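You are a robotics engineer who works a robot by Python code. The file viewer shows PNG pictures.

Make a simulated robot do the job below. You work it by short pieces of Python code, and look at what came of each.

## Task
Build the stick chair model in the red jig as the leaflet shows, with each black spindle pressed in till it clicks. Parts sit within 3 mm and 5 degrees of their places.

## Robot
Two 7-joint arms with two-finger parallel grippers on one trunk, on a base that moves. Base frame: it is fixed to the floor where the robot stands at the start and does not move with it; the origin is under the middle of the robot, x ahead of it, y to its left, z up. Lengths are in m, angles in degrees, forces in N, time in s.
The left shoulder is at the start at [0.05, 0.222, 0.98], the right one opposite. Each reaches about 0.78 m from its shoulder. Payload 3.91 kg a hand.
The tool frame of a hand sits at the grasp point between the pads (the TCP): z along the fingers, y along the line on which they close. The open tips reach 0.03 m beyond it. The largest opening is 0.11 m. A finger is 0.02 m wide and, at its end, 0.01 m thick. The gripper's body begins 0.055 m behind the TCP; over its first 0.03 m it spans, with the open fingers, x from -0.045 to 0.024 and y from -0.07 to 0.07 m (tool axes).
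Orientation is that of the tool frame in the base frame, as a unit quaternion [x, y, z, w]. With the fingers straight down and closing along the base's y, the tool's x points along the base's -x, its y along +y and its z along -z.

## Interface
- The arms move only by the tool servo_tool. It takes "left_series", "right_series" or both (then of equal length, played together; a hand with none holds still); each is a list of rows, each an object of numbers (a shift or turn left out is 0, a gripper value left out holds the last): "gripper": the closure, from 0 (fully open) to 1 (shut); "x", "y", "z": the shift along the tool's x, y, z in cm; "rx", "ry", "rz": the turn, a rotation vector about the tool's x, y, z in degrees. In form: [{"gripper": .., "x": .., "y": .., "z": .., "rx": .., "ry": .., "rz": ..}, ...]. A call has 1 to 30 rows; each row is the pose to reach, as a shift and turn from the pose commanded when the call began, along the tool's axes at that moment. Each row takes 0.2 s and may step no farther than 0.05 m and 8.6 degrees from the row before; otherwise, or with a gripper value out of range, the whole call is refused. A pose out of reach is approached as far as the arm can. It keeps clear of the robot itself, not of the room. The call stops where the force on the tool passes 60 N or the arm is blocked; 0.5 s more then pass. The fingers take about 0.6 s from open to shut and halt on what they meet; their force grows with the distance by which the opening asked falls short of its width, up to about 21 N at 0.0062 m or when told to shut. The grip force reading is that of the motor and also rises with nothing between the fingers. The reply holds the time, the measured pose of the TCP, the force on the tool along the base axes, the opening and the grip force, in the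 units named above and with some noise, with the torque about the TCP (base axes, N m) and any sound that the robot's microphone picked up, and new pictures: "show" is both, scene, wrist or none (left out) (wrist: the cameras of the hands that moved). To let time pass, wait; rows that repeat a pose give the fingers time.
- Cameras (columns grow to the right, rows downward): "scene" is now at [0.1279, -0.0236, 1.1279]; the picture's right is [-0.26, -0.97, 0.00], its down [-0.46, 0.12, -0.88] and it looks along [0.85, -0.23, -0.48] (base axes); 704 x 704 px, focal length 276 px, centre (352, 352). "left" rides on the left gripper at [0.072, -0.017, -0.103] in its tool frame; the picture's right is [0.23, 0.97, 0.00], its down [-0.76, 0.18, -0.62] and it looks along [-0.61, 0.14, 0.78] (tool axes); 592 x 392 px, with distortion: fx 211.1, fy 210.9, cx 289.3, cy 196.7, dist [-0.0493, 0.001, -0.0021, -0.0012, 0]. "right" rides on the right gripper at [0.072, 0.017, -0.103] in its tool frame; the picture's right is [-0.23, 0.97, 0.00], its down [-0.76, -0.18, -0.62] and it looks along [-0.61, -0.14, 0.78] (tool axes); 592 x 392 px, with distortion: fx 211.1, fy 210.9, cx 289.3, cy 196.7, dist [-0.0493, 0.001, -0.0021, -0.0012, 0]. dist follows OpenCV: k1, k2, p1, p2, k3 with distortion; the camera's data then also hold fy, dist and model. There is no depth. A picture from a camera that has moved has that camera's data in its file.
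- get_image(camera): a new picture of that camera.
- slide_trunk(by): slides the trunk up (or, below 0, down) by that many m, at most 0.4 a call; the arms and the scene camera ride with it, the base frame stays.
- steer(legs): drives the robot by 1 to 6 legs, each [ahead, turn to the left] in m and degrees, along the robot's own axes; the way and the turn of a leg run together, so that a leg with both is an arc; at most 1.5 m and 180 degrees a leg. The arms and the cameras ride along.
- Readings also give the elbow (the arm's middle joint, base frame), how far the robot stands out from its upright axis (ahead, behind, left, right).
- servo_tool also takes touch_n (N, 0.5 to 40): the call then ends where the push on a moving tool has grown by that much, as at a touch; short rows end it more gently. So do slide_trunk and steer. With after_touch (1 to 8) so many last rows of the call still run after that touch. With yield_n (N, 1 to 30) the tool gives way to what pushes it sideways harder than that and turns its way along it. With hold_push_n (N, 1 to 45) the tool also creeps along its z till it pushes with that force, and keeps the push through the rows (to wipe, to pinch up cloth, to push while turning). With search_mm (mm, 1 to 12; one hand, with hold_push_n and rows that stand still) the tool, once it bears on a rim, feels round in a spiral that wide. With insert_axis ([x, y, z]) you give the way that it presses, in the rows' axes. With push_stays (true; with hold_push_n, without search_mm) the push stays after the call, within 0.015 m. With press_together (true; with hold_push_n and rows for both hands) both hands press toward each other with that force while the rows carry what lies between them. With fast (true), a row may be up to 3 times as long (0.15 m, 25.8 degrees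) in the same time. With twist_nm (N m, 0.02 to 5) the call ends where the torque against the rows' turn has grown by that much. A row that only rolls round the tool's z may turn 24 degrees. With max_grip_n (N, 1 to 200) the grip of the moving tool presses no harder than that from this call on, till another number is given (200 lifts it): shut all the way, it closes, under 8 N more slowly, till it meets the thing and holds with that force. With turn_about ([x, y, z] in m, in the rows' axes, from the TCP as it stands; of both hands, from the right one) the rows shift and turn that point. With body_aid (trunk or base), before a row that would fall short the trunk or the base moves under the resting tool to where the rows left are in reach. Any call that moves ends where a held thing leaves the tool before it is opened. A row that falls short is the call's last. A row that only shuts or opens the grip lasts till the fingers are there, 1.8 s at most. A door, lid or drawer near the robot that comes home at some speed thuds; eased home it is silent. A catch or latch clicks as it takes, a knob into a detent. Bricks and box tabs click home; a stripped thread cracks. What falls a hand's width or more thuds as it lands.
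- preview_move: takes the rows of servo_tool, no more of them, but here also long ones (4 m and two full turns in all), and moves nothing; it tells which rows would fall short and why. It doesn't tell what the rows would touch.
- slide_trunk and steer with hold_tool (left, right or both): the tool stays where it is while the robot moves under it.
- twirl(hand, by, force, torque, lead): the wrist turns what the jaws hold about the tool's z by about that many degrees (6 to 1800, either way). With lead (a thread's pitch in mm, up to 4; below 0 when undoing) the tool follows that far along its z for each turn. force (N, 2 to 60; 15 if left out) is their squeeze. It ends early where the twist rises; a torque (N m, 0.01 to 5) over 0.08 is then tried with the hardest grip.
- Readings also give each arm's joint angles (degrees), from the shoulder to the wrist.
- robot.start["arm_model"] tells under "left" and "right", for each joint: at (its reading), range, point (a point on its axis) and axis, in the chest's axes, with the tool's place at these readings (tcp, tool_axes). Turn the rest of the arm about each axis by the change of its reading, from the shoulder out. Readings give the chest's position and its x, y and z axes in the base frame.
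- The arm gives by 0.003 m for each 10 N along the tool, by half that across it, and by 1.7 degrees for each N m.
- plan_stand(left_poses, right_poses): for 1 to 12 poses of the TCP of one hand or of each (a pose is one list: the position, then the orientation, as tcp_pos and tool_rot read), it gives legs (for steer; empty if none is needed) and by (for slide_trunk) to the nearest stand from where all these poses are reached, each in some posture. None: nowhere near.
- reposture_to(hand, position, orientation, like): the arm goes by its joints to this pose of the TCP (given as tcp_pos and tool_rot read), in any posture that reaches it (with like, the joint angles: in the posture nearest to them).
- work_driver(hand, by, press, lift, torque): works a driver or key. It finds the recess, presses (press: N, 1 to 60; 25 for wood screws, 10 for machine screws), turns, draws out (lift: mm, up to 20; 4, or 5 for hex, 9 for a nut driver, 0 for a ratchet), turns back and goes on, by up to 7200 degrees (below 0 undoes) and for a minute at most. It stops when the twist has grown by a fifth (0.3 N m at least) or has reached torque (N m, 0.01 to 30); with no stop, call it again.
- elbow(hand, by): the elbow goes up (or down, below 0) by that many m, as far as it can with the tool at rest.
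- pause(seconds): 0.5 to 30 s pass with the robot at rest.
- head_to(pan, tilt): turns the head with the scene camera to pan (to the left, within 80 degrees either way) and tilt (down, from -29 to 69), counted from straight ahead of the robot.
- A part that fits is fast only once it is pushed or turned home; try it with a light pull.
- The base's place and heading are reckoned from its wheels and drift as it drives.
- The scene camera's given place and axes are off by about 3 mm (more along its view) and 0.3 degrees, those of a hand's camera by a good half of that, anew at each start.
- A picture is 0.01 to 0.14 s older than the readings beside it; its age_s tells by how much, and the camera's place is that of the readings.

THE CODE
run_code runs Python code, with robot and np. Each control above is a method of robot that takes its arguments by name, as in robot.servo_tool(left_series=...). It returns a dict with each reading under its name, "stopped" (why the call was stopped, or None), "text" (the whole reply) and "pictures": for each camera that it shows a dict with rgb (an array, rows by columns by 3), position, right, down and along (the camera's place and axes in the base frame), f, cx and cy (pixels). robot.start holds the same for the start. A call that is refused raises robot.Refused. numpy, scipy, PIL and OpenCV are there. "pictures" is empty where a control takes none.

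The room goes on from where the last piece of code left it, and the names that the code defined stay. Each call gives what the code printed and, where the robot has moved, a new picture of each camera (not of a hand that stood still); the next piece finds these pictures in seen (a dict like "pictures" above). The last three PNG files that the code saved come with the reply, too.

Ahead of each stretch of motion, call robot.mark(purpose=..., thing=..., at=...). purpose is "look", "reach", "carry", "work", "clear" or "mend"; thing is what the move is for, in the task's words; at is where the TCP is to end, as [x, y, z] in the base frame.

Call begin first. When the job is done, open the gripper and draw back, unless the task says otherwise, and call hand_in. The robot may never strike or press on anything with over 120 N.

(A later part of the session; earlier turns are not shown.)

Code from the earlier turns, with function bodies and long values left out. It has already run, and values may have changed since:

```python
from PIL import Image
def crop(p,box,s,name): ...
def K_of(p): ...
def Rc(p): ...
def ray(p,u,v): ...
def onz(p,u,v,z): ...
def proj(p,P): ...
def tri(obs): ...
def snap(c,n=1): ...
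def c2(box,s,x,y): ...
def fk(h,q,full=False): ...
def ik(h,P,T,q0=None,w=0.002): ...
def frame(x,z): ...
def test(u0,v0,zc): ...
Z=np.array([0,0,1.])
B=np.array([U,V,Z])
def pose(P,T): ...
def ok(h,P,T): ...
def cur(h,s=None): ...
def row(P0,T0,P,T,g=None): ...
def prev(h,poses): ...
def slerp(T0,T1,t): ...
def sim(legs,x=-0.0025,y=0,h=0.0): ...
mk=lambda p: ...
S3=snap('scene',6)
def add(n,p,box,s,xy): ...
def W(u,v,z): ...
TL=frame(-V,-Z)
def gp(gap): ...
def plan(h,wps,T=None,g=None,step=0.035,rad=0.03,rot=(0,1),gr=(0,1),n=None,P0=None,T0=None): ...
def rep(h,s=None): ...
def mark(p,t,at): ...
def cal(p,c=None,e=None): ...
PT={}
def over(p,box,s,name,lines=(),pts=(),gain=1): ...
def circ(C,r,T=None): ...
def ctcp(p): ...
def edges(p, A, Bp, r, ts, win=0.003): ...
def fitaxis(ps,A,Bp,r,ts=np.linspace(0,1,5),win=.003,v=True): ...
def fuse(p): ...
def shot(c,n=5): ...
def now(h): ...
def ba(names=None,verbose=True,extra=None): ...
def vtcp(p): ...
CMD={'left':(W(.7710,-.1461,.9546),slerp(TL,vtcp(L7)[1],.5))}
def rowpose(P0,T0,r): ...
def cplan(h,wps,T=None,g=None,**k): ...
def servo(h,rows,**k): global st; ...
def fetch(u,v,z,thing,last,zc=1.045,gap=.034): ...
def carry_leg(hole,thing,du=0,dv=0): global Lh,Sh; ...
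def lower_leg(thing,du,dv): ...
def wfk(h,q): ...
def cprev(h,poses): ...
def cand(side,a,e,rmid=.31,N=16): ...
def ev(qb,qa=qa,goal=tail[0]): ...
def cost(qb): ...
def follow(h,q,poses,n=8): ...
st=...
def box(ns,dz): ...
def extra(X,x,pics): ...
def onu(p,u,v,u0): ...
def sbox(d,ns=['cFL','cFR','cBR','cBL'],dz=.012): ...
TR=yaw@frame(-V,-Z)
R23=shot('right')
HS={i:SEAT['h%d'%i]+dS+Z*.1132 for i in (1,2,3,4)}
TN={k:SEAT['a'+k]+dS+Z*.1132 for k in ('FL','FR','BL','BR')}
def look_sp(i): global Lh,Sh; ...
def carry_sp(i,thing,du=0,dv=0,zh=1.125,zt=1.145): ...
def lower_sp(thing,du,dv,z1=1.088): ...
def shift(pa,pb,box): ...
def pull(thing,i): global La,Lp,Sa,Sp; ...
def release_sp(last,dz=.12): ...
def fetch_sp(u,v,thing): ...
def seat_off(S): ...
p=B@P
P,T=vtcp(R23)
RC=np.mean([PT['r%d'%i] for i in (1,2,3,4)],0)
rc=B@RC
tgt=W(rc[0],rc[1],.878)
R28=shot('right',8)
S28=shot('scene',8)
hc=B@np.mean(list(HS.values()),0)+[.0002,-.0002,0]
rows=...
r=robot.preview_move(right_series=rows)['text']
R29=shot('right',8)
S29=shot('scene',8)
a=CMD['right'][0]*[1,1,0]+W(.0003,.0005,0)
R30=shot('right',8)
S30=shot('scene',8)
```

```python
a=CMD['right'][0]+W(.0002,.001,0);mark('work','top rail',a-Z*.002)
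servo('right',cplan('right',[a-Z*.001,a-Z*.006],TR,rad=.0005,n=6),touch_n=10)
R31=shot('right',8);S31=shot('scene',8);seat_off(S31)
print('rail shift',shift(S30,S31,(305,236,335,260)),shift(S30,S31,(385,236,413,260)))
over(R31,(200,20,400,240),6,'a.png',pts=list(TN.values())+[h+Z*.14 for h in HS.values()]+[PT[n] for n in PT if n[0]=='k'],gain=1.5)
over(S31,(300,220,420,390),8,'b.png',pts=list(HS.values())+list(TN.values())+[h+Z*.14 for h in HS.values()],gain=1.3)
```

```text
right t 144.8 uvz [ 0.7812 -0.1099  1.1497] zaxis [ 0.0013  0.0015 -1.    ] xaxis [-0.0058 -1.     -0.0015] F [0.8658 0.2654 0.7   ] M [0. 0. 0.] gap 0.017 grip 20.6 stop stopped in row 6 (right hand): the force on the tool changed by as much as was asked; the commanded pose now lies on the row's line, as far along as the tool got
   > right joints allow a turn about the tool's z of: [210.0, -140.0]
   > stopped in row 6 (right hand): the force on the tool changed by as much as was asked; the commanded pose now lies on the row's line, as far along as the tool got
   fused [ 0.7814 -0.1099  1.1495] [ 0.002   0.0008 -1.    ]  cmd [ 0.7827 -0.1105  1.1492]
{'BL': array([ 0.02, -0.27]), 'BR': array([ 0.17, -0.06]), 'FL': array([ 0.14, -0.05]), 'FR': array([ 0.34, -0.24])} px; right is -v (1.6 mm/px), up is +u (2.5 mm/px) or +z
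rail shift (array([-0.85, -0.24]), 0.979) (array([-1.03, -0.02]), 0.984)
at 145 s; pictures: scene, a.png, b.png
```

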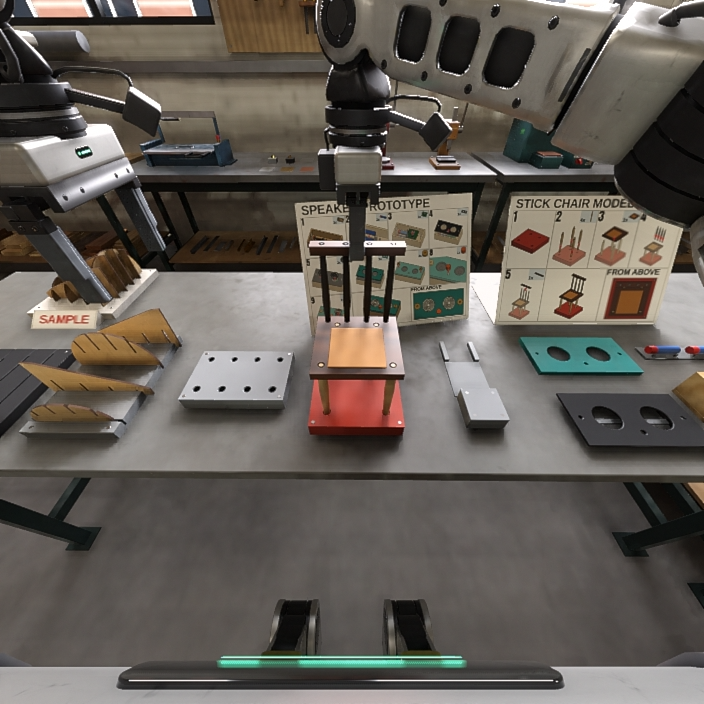

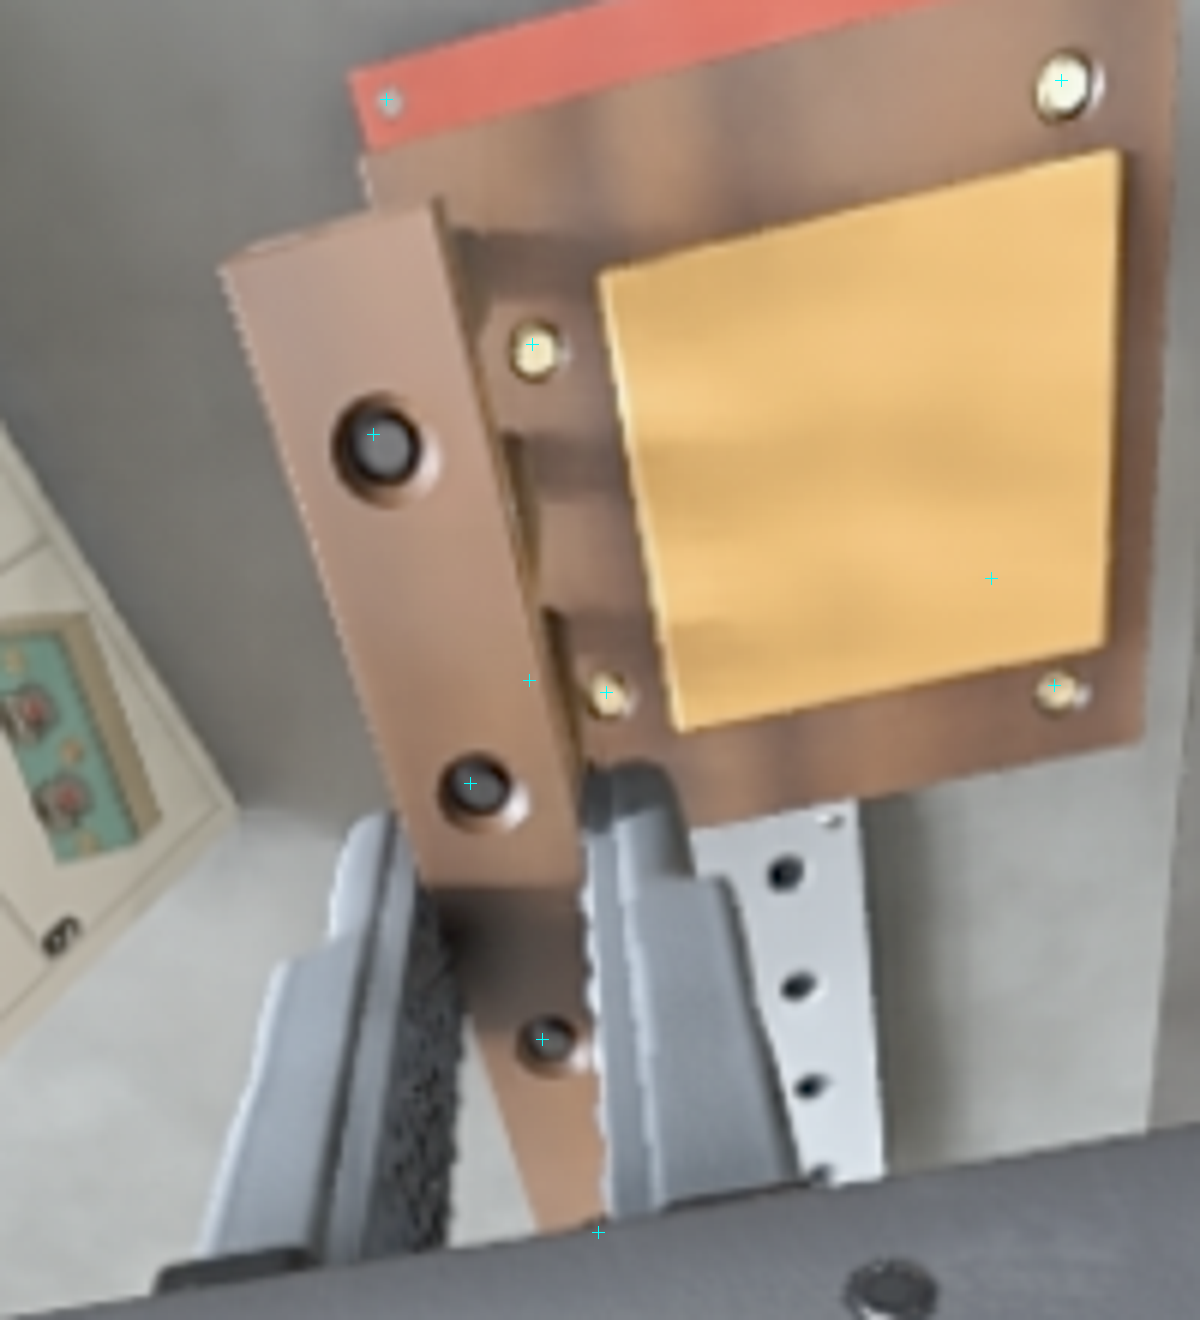

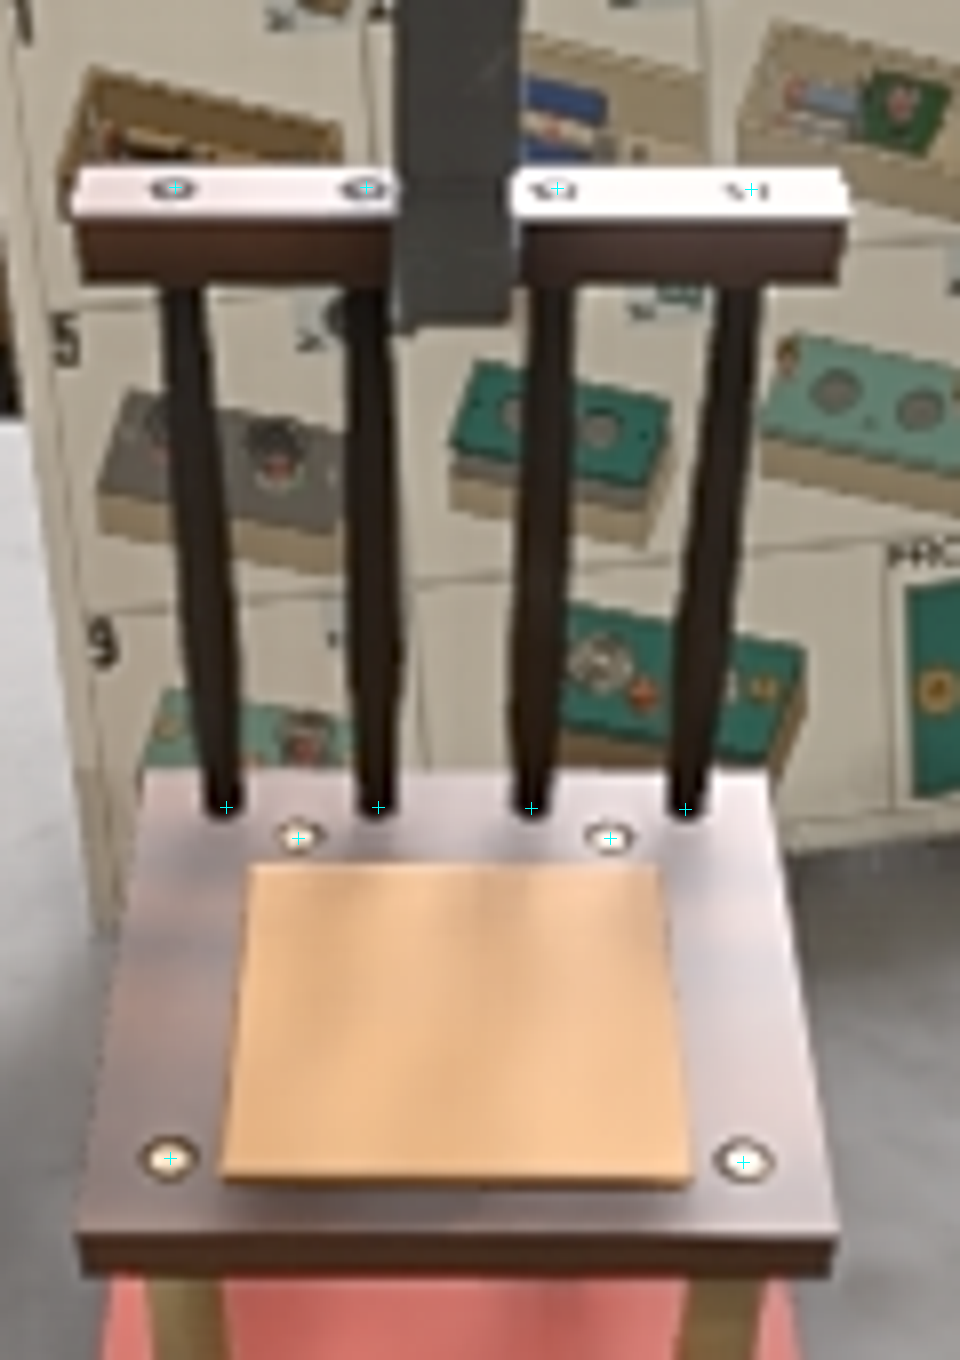

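```python
tgt=W(.68,-.34,1.20);mark('clear','top rail',tgt)
servo('right',[{'gripper':gp(.045)}])
P=CMD['right'][0]
rows=cplan('right',[P+Z*.05,tgt],TR,g=0.0,gr=(.2,1),rad=.02,step=.035)
r=robot.preview_move(right_series=rows)['text'];print(r)
if 'every row' in r: servo('right',rows)
S32=shot('scene',8);seat_off(S32)
print('rail shift',shift(S31,S32,(305,236,335,260)),shift(S31,S32,(385,236,413,260)))
over(S32,(285,225,430,445),6,'b.png',pts=list(HS.values())+list(TN.values())+[h+Z*.14 for h in HS.values()]+[PT['jFL'],PT['jFR']],gain=1.3)
Image.fromarray(np.vstack([S3['rgb'][180:490],S32['rgb'][180:490]])).resize((1408,1240),Image.LANCZOS).save('a.png')
```

```text
right t 145.4 uvz [ 0.7811 -0.1095  1.1492] zaxis [ 0.0013  0.0015 -1.    ] xaxis [-0.0058 -1.     -0.0015] F [-0.8418  0.1463  0.    ] M [ 0.0215 -0.0061  0.03  ] gap 0.045 grip 0.0 stop None
   > left_mean force: [-0.5, -0.36, 0.06]
   > right_mean force: [-0.09, -0.16, 0.31]
   > right joints allow a turn about the tool's z of: [210.0, -140.0]
   fused [ 0.7819 -0.1098  1.1486] [ 0.0011  0.0003 -1.    ]  cmd [ 0.7827 -0.1105  1.1492]
every row is in reach
right t 148.0 uvz [ 0.6805 -0.3421  1.1997] zaxis [ 0.0056  0.0005 -1.    ] xaxis [-0.0058 -1.     -0.0005] F [-0.749  -0.3451 -0.6   ] M [-0.051   0.0005  0.01  ] gap 0.1099 grip 0.0 stop None
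   > right joints allow a turn about the tool's z of: [230.0, -130.0]
   fused [ 0.6808 -0.3427  1.1998] [ 0.0073  0.0014 -1.    ]  cmd [ 0.68 -0.34  1.2 ]
{'BL': array([-0.04, -0.2 ]), 'BR': array([ 0.16, -0.04]), 'FL': array([ 0.26, -0.15]), 'FR': array([ 0.33, -0.35])} px; right is -v (1.6 mm/px), up is +u (2.5 mm/px) or +z
rail shift (array([ 0.12, -0.01]), 0.998) (array([0.04, 0.02]), 0.999)
at 148 s; pictures: scene, right, b.png, a.png
```

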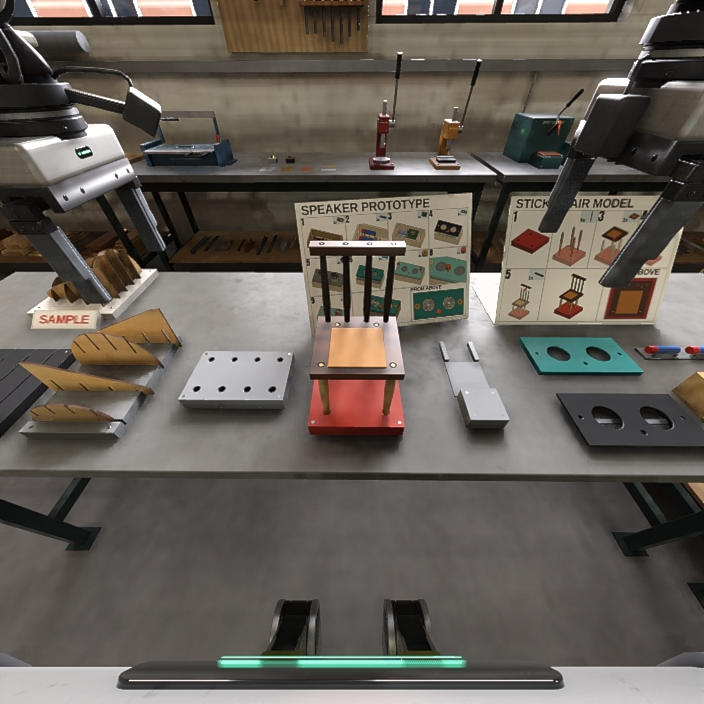

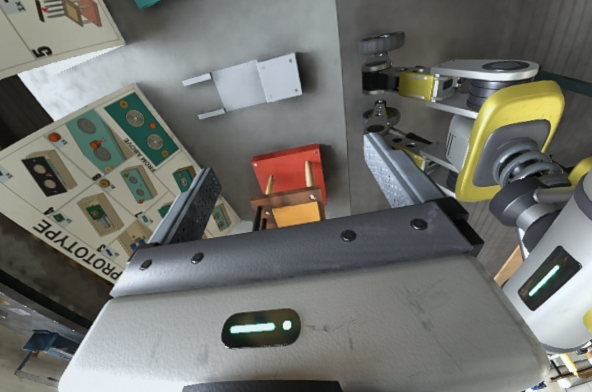

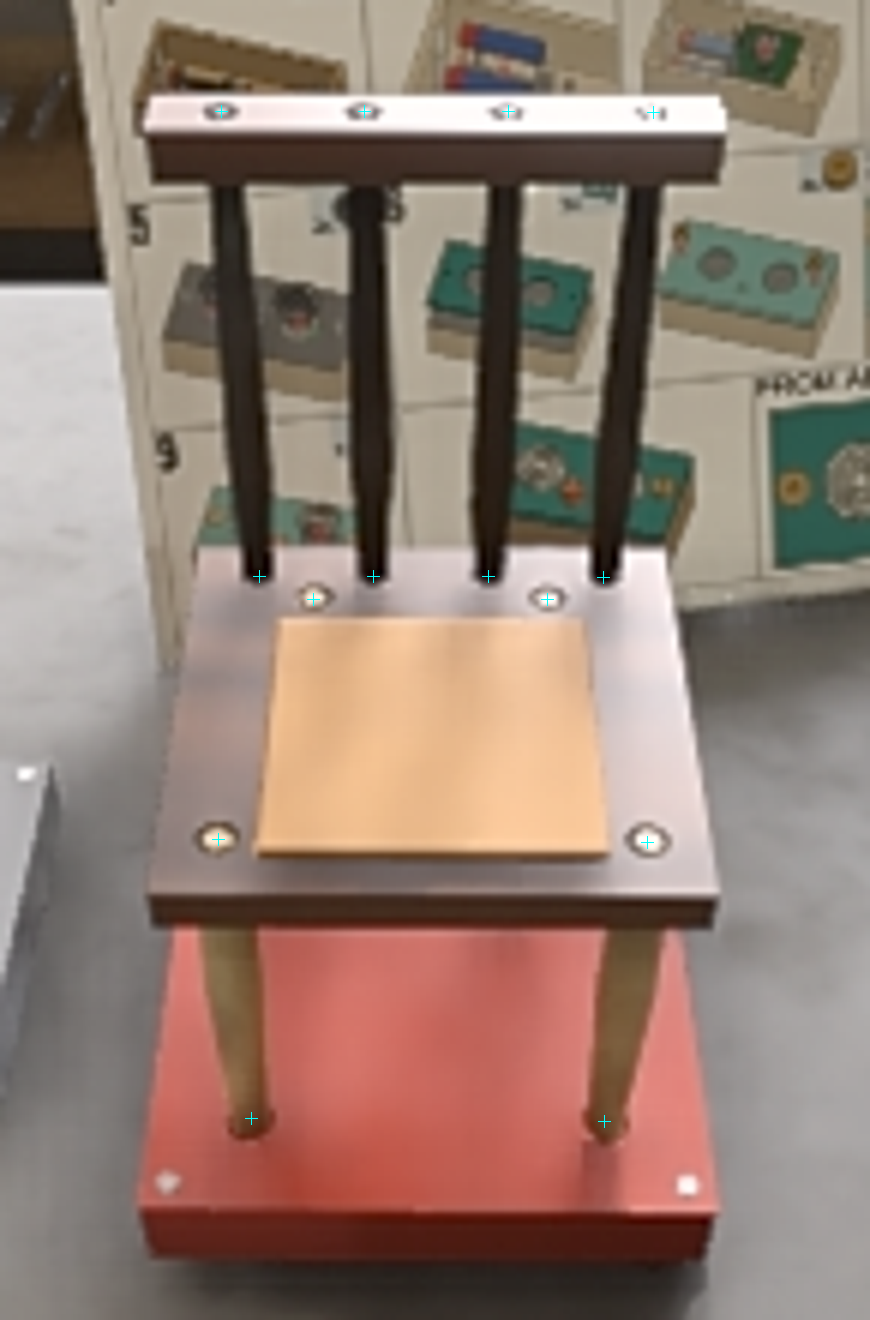

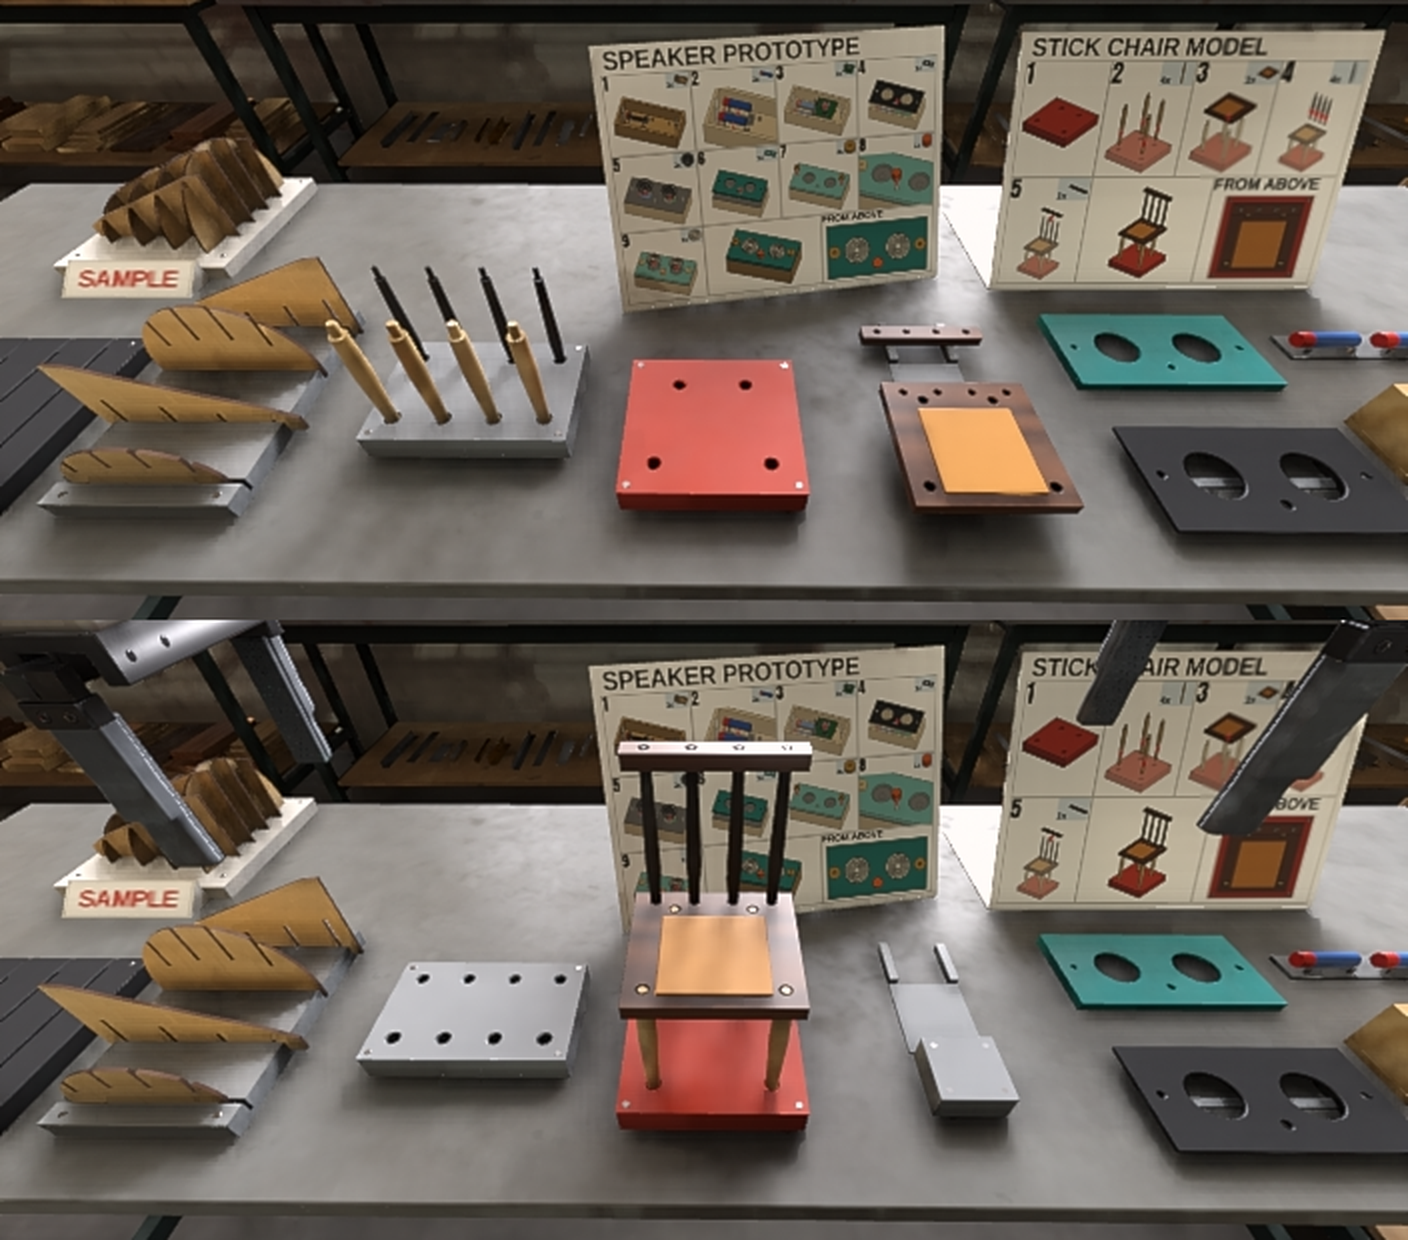

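Request:
hand_in()

```text
Handed in.
```

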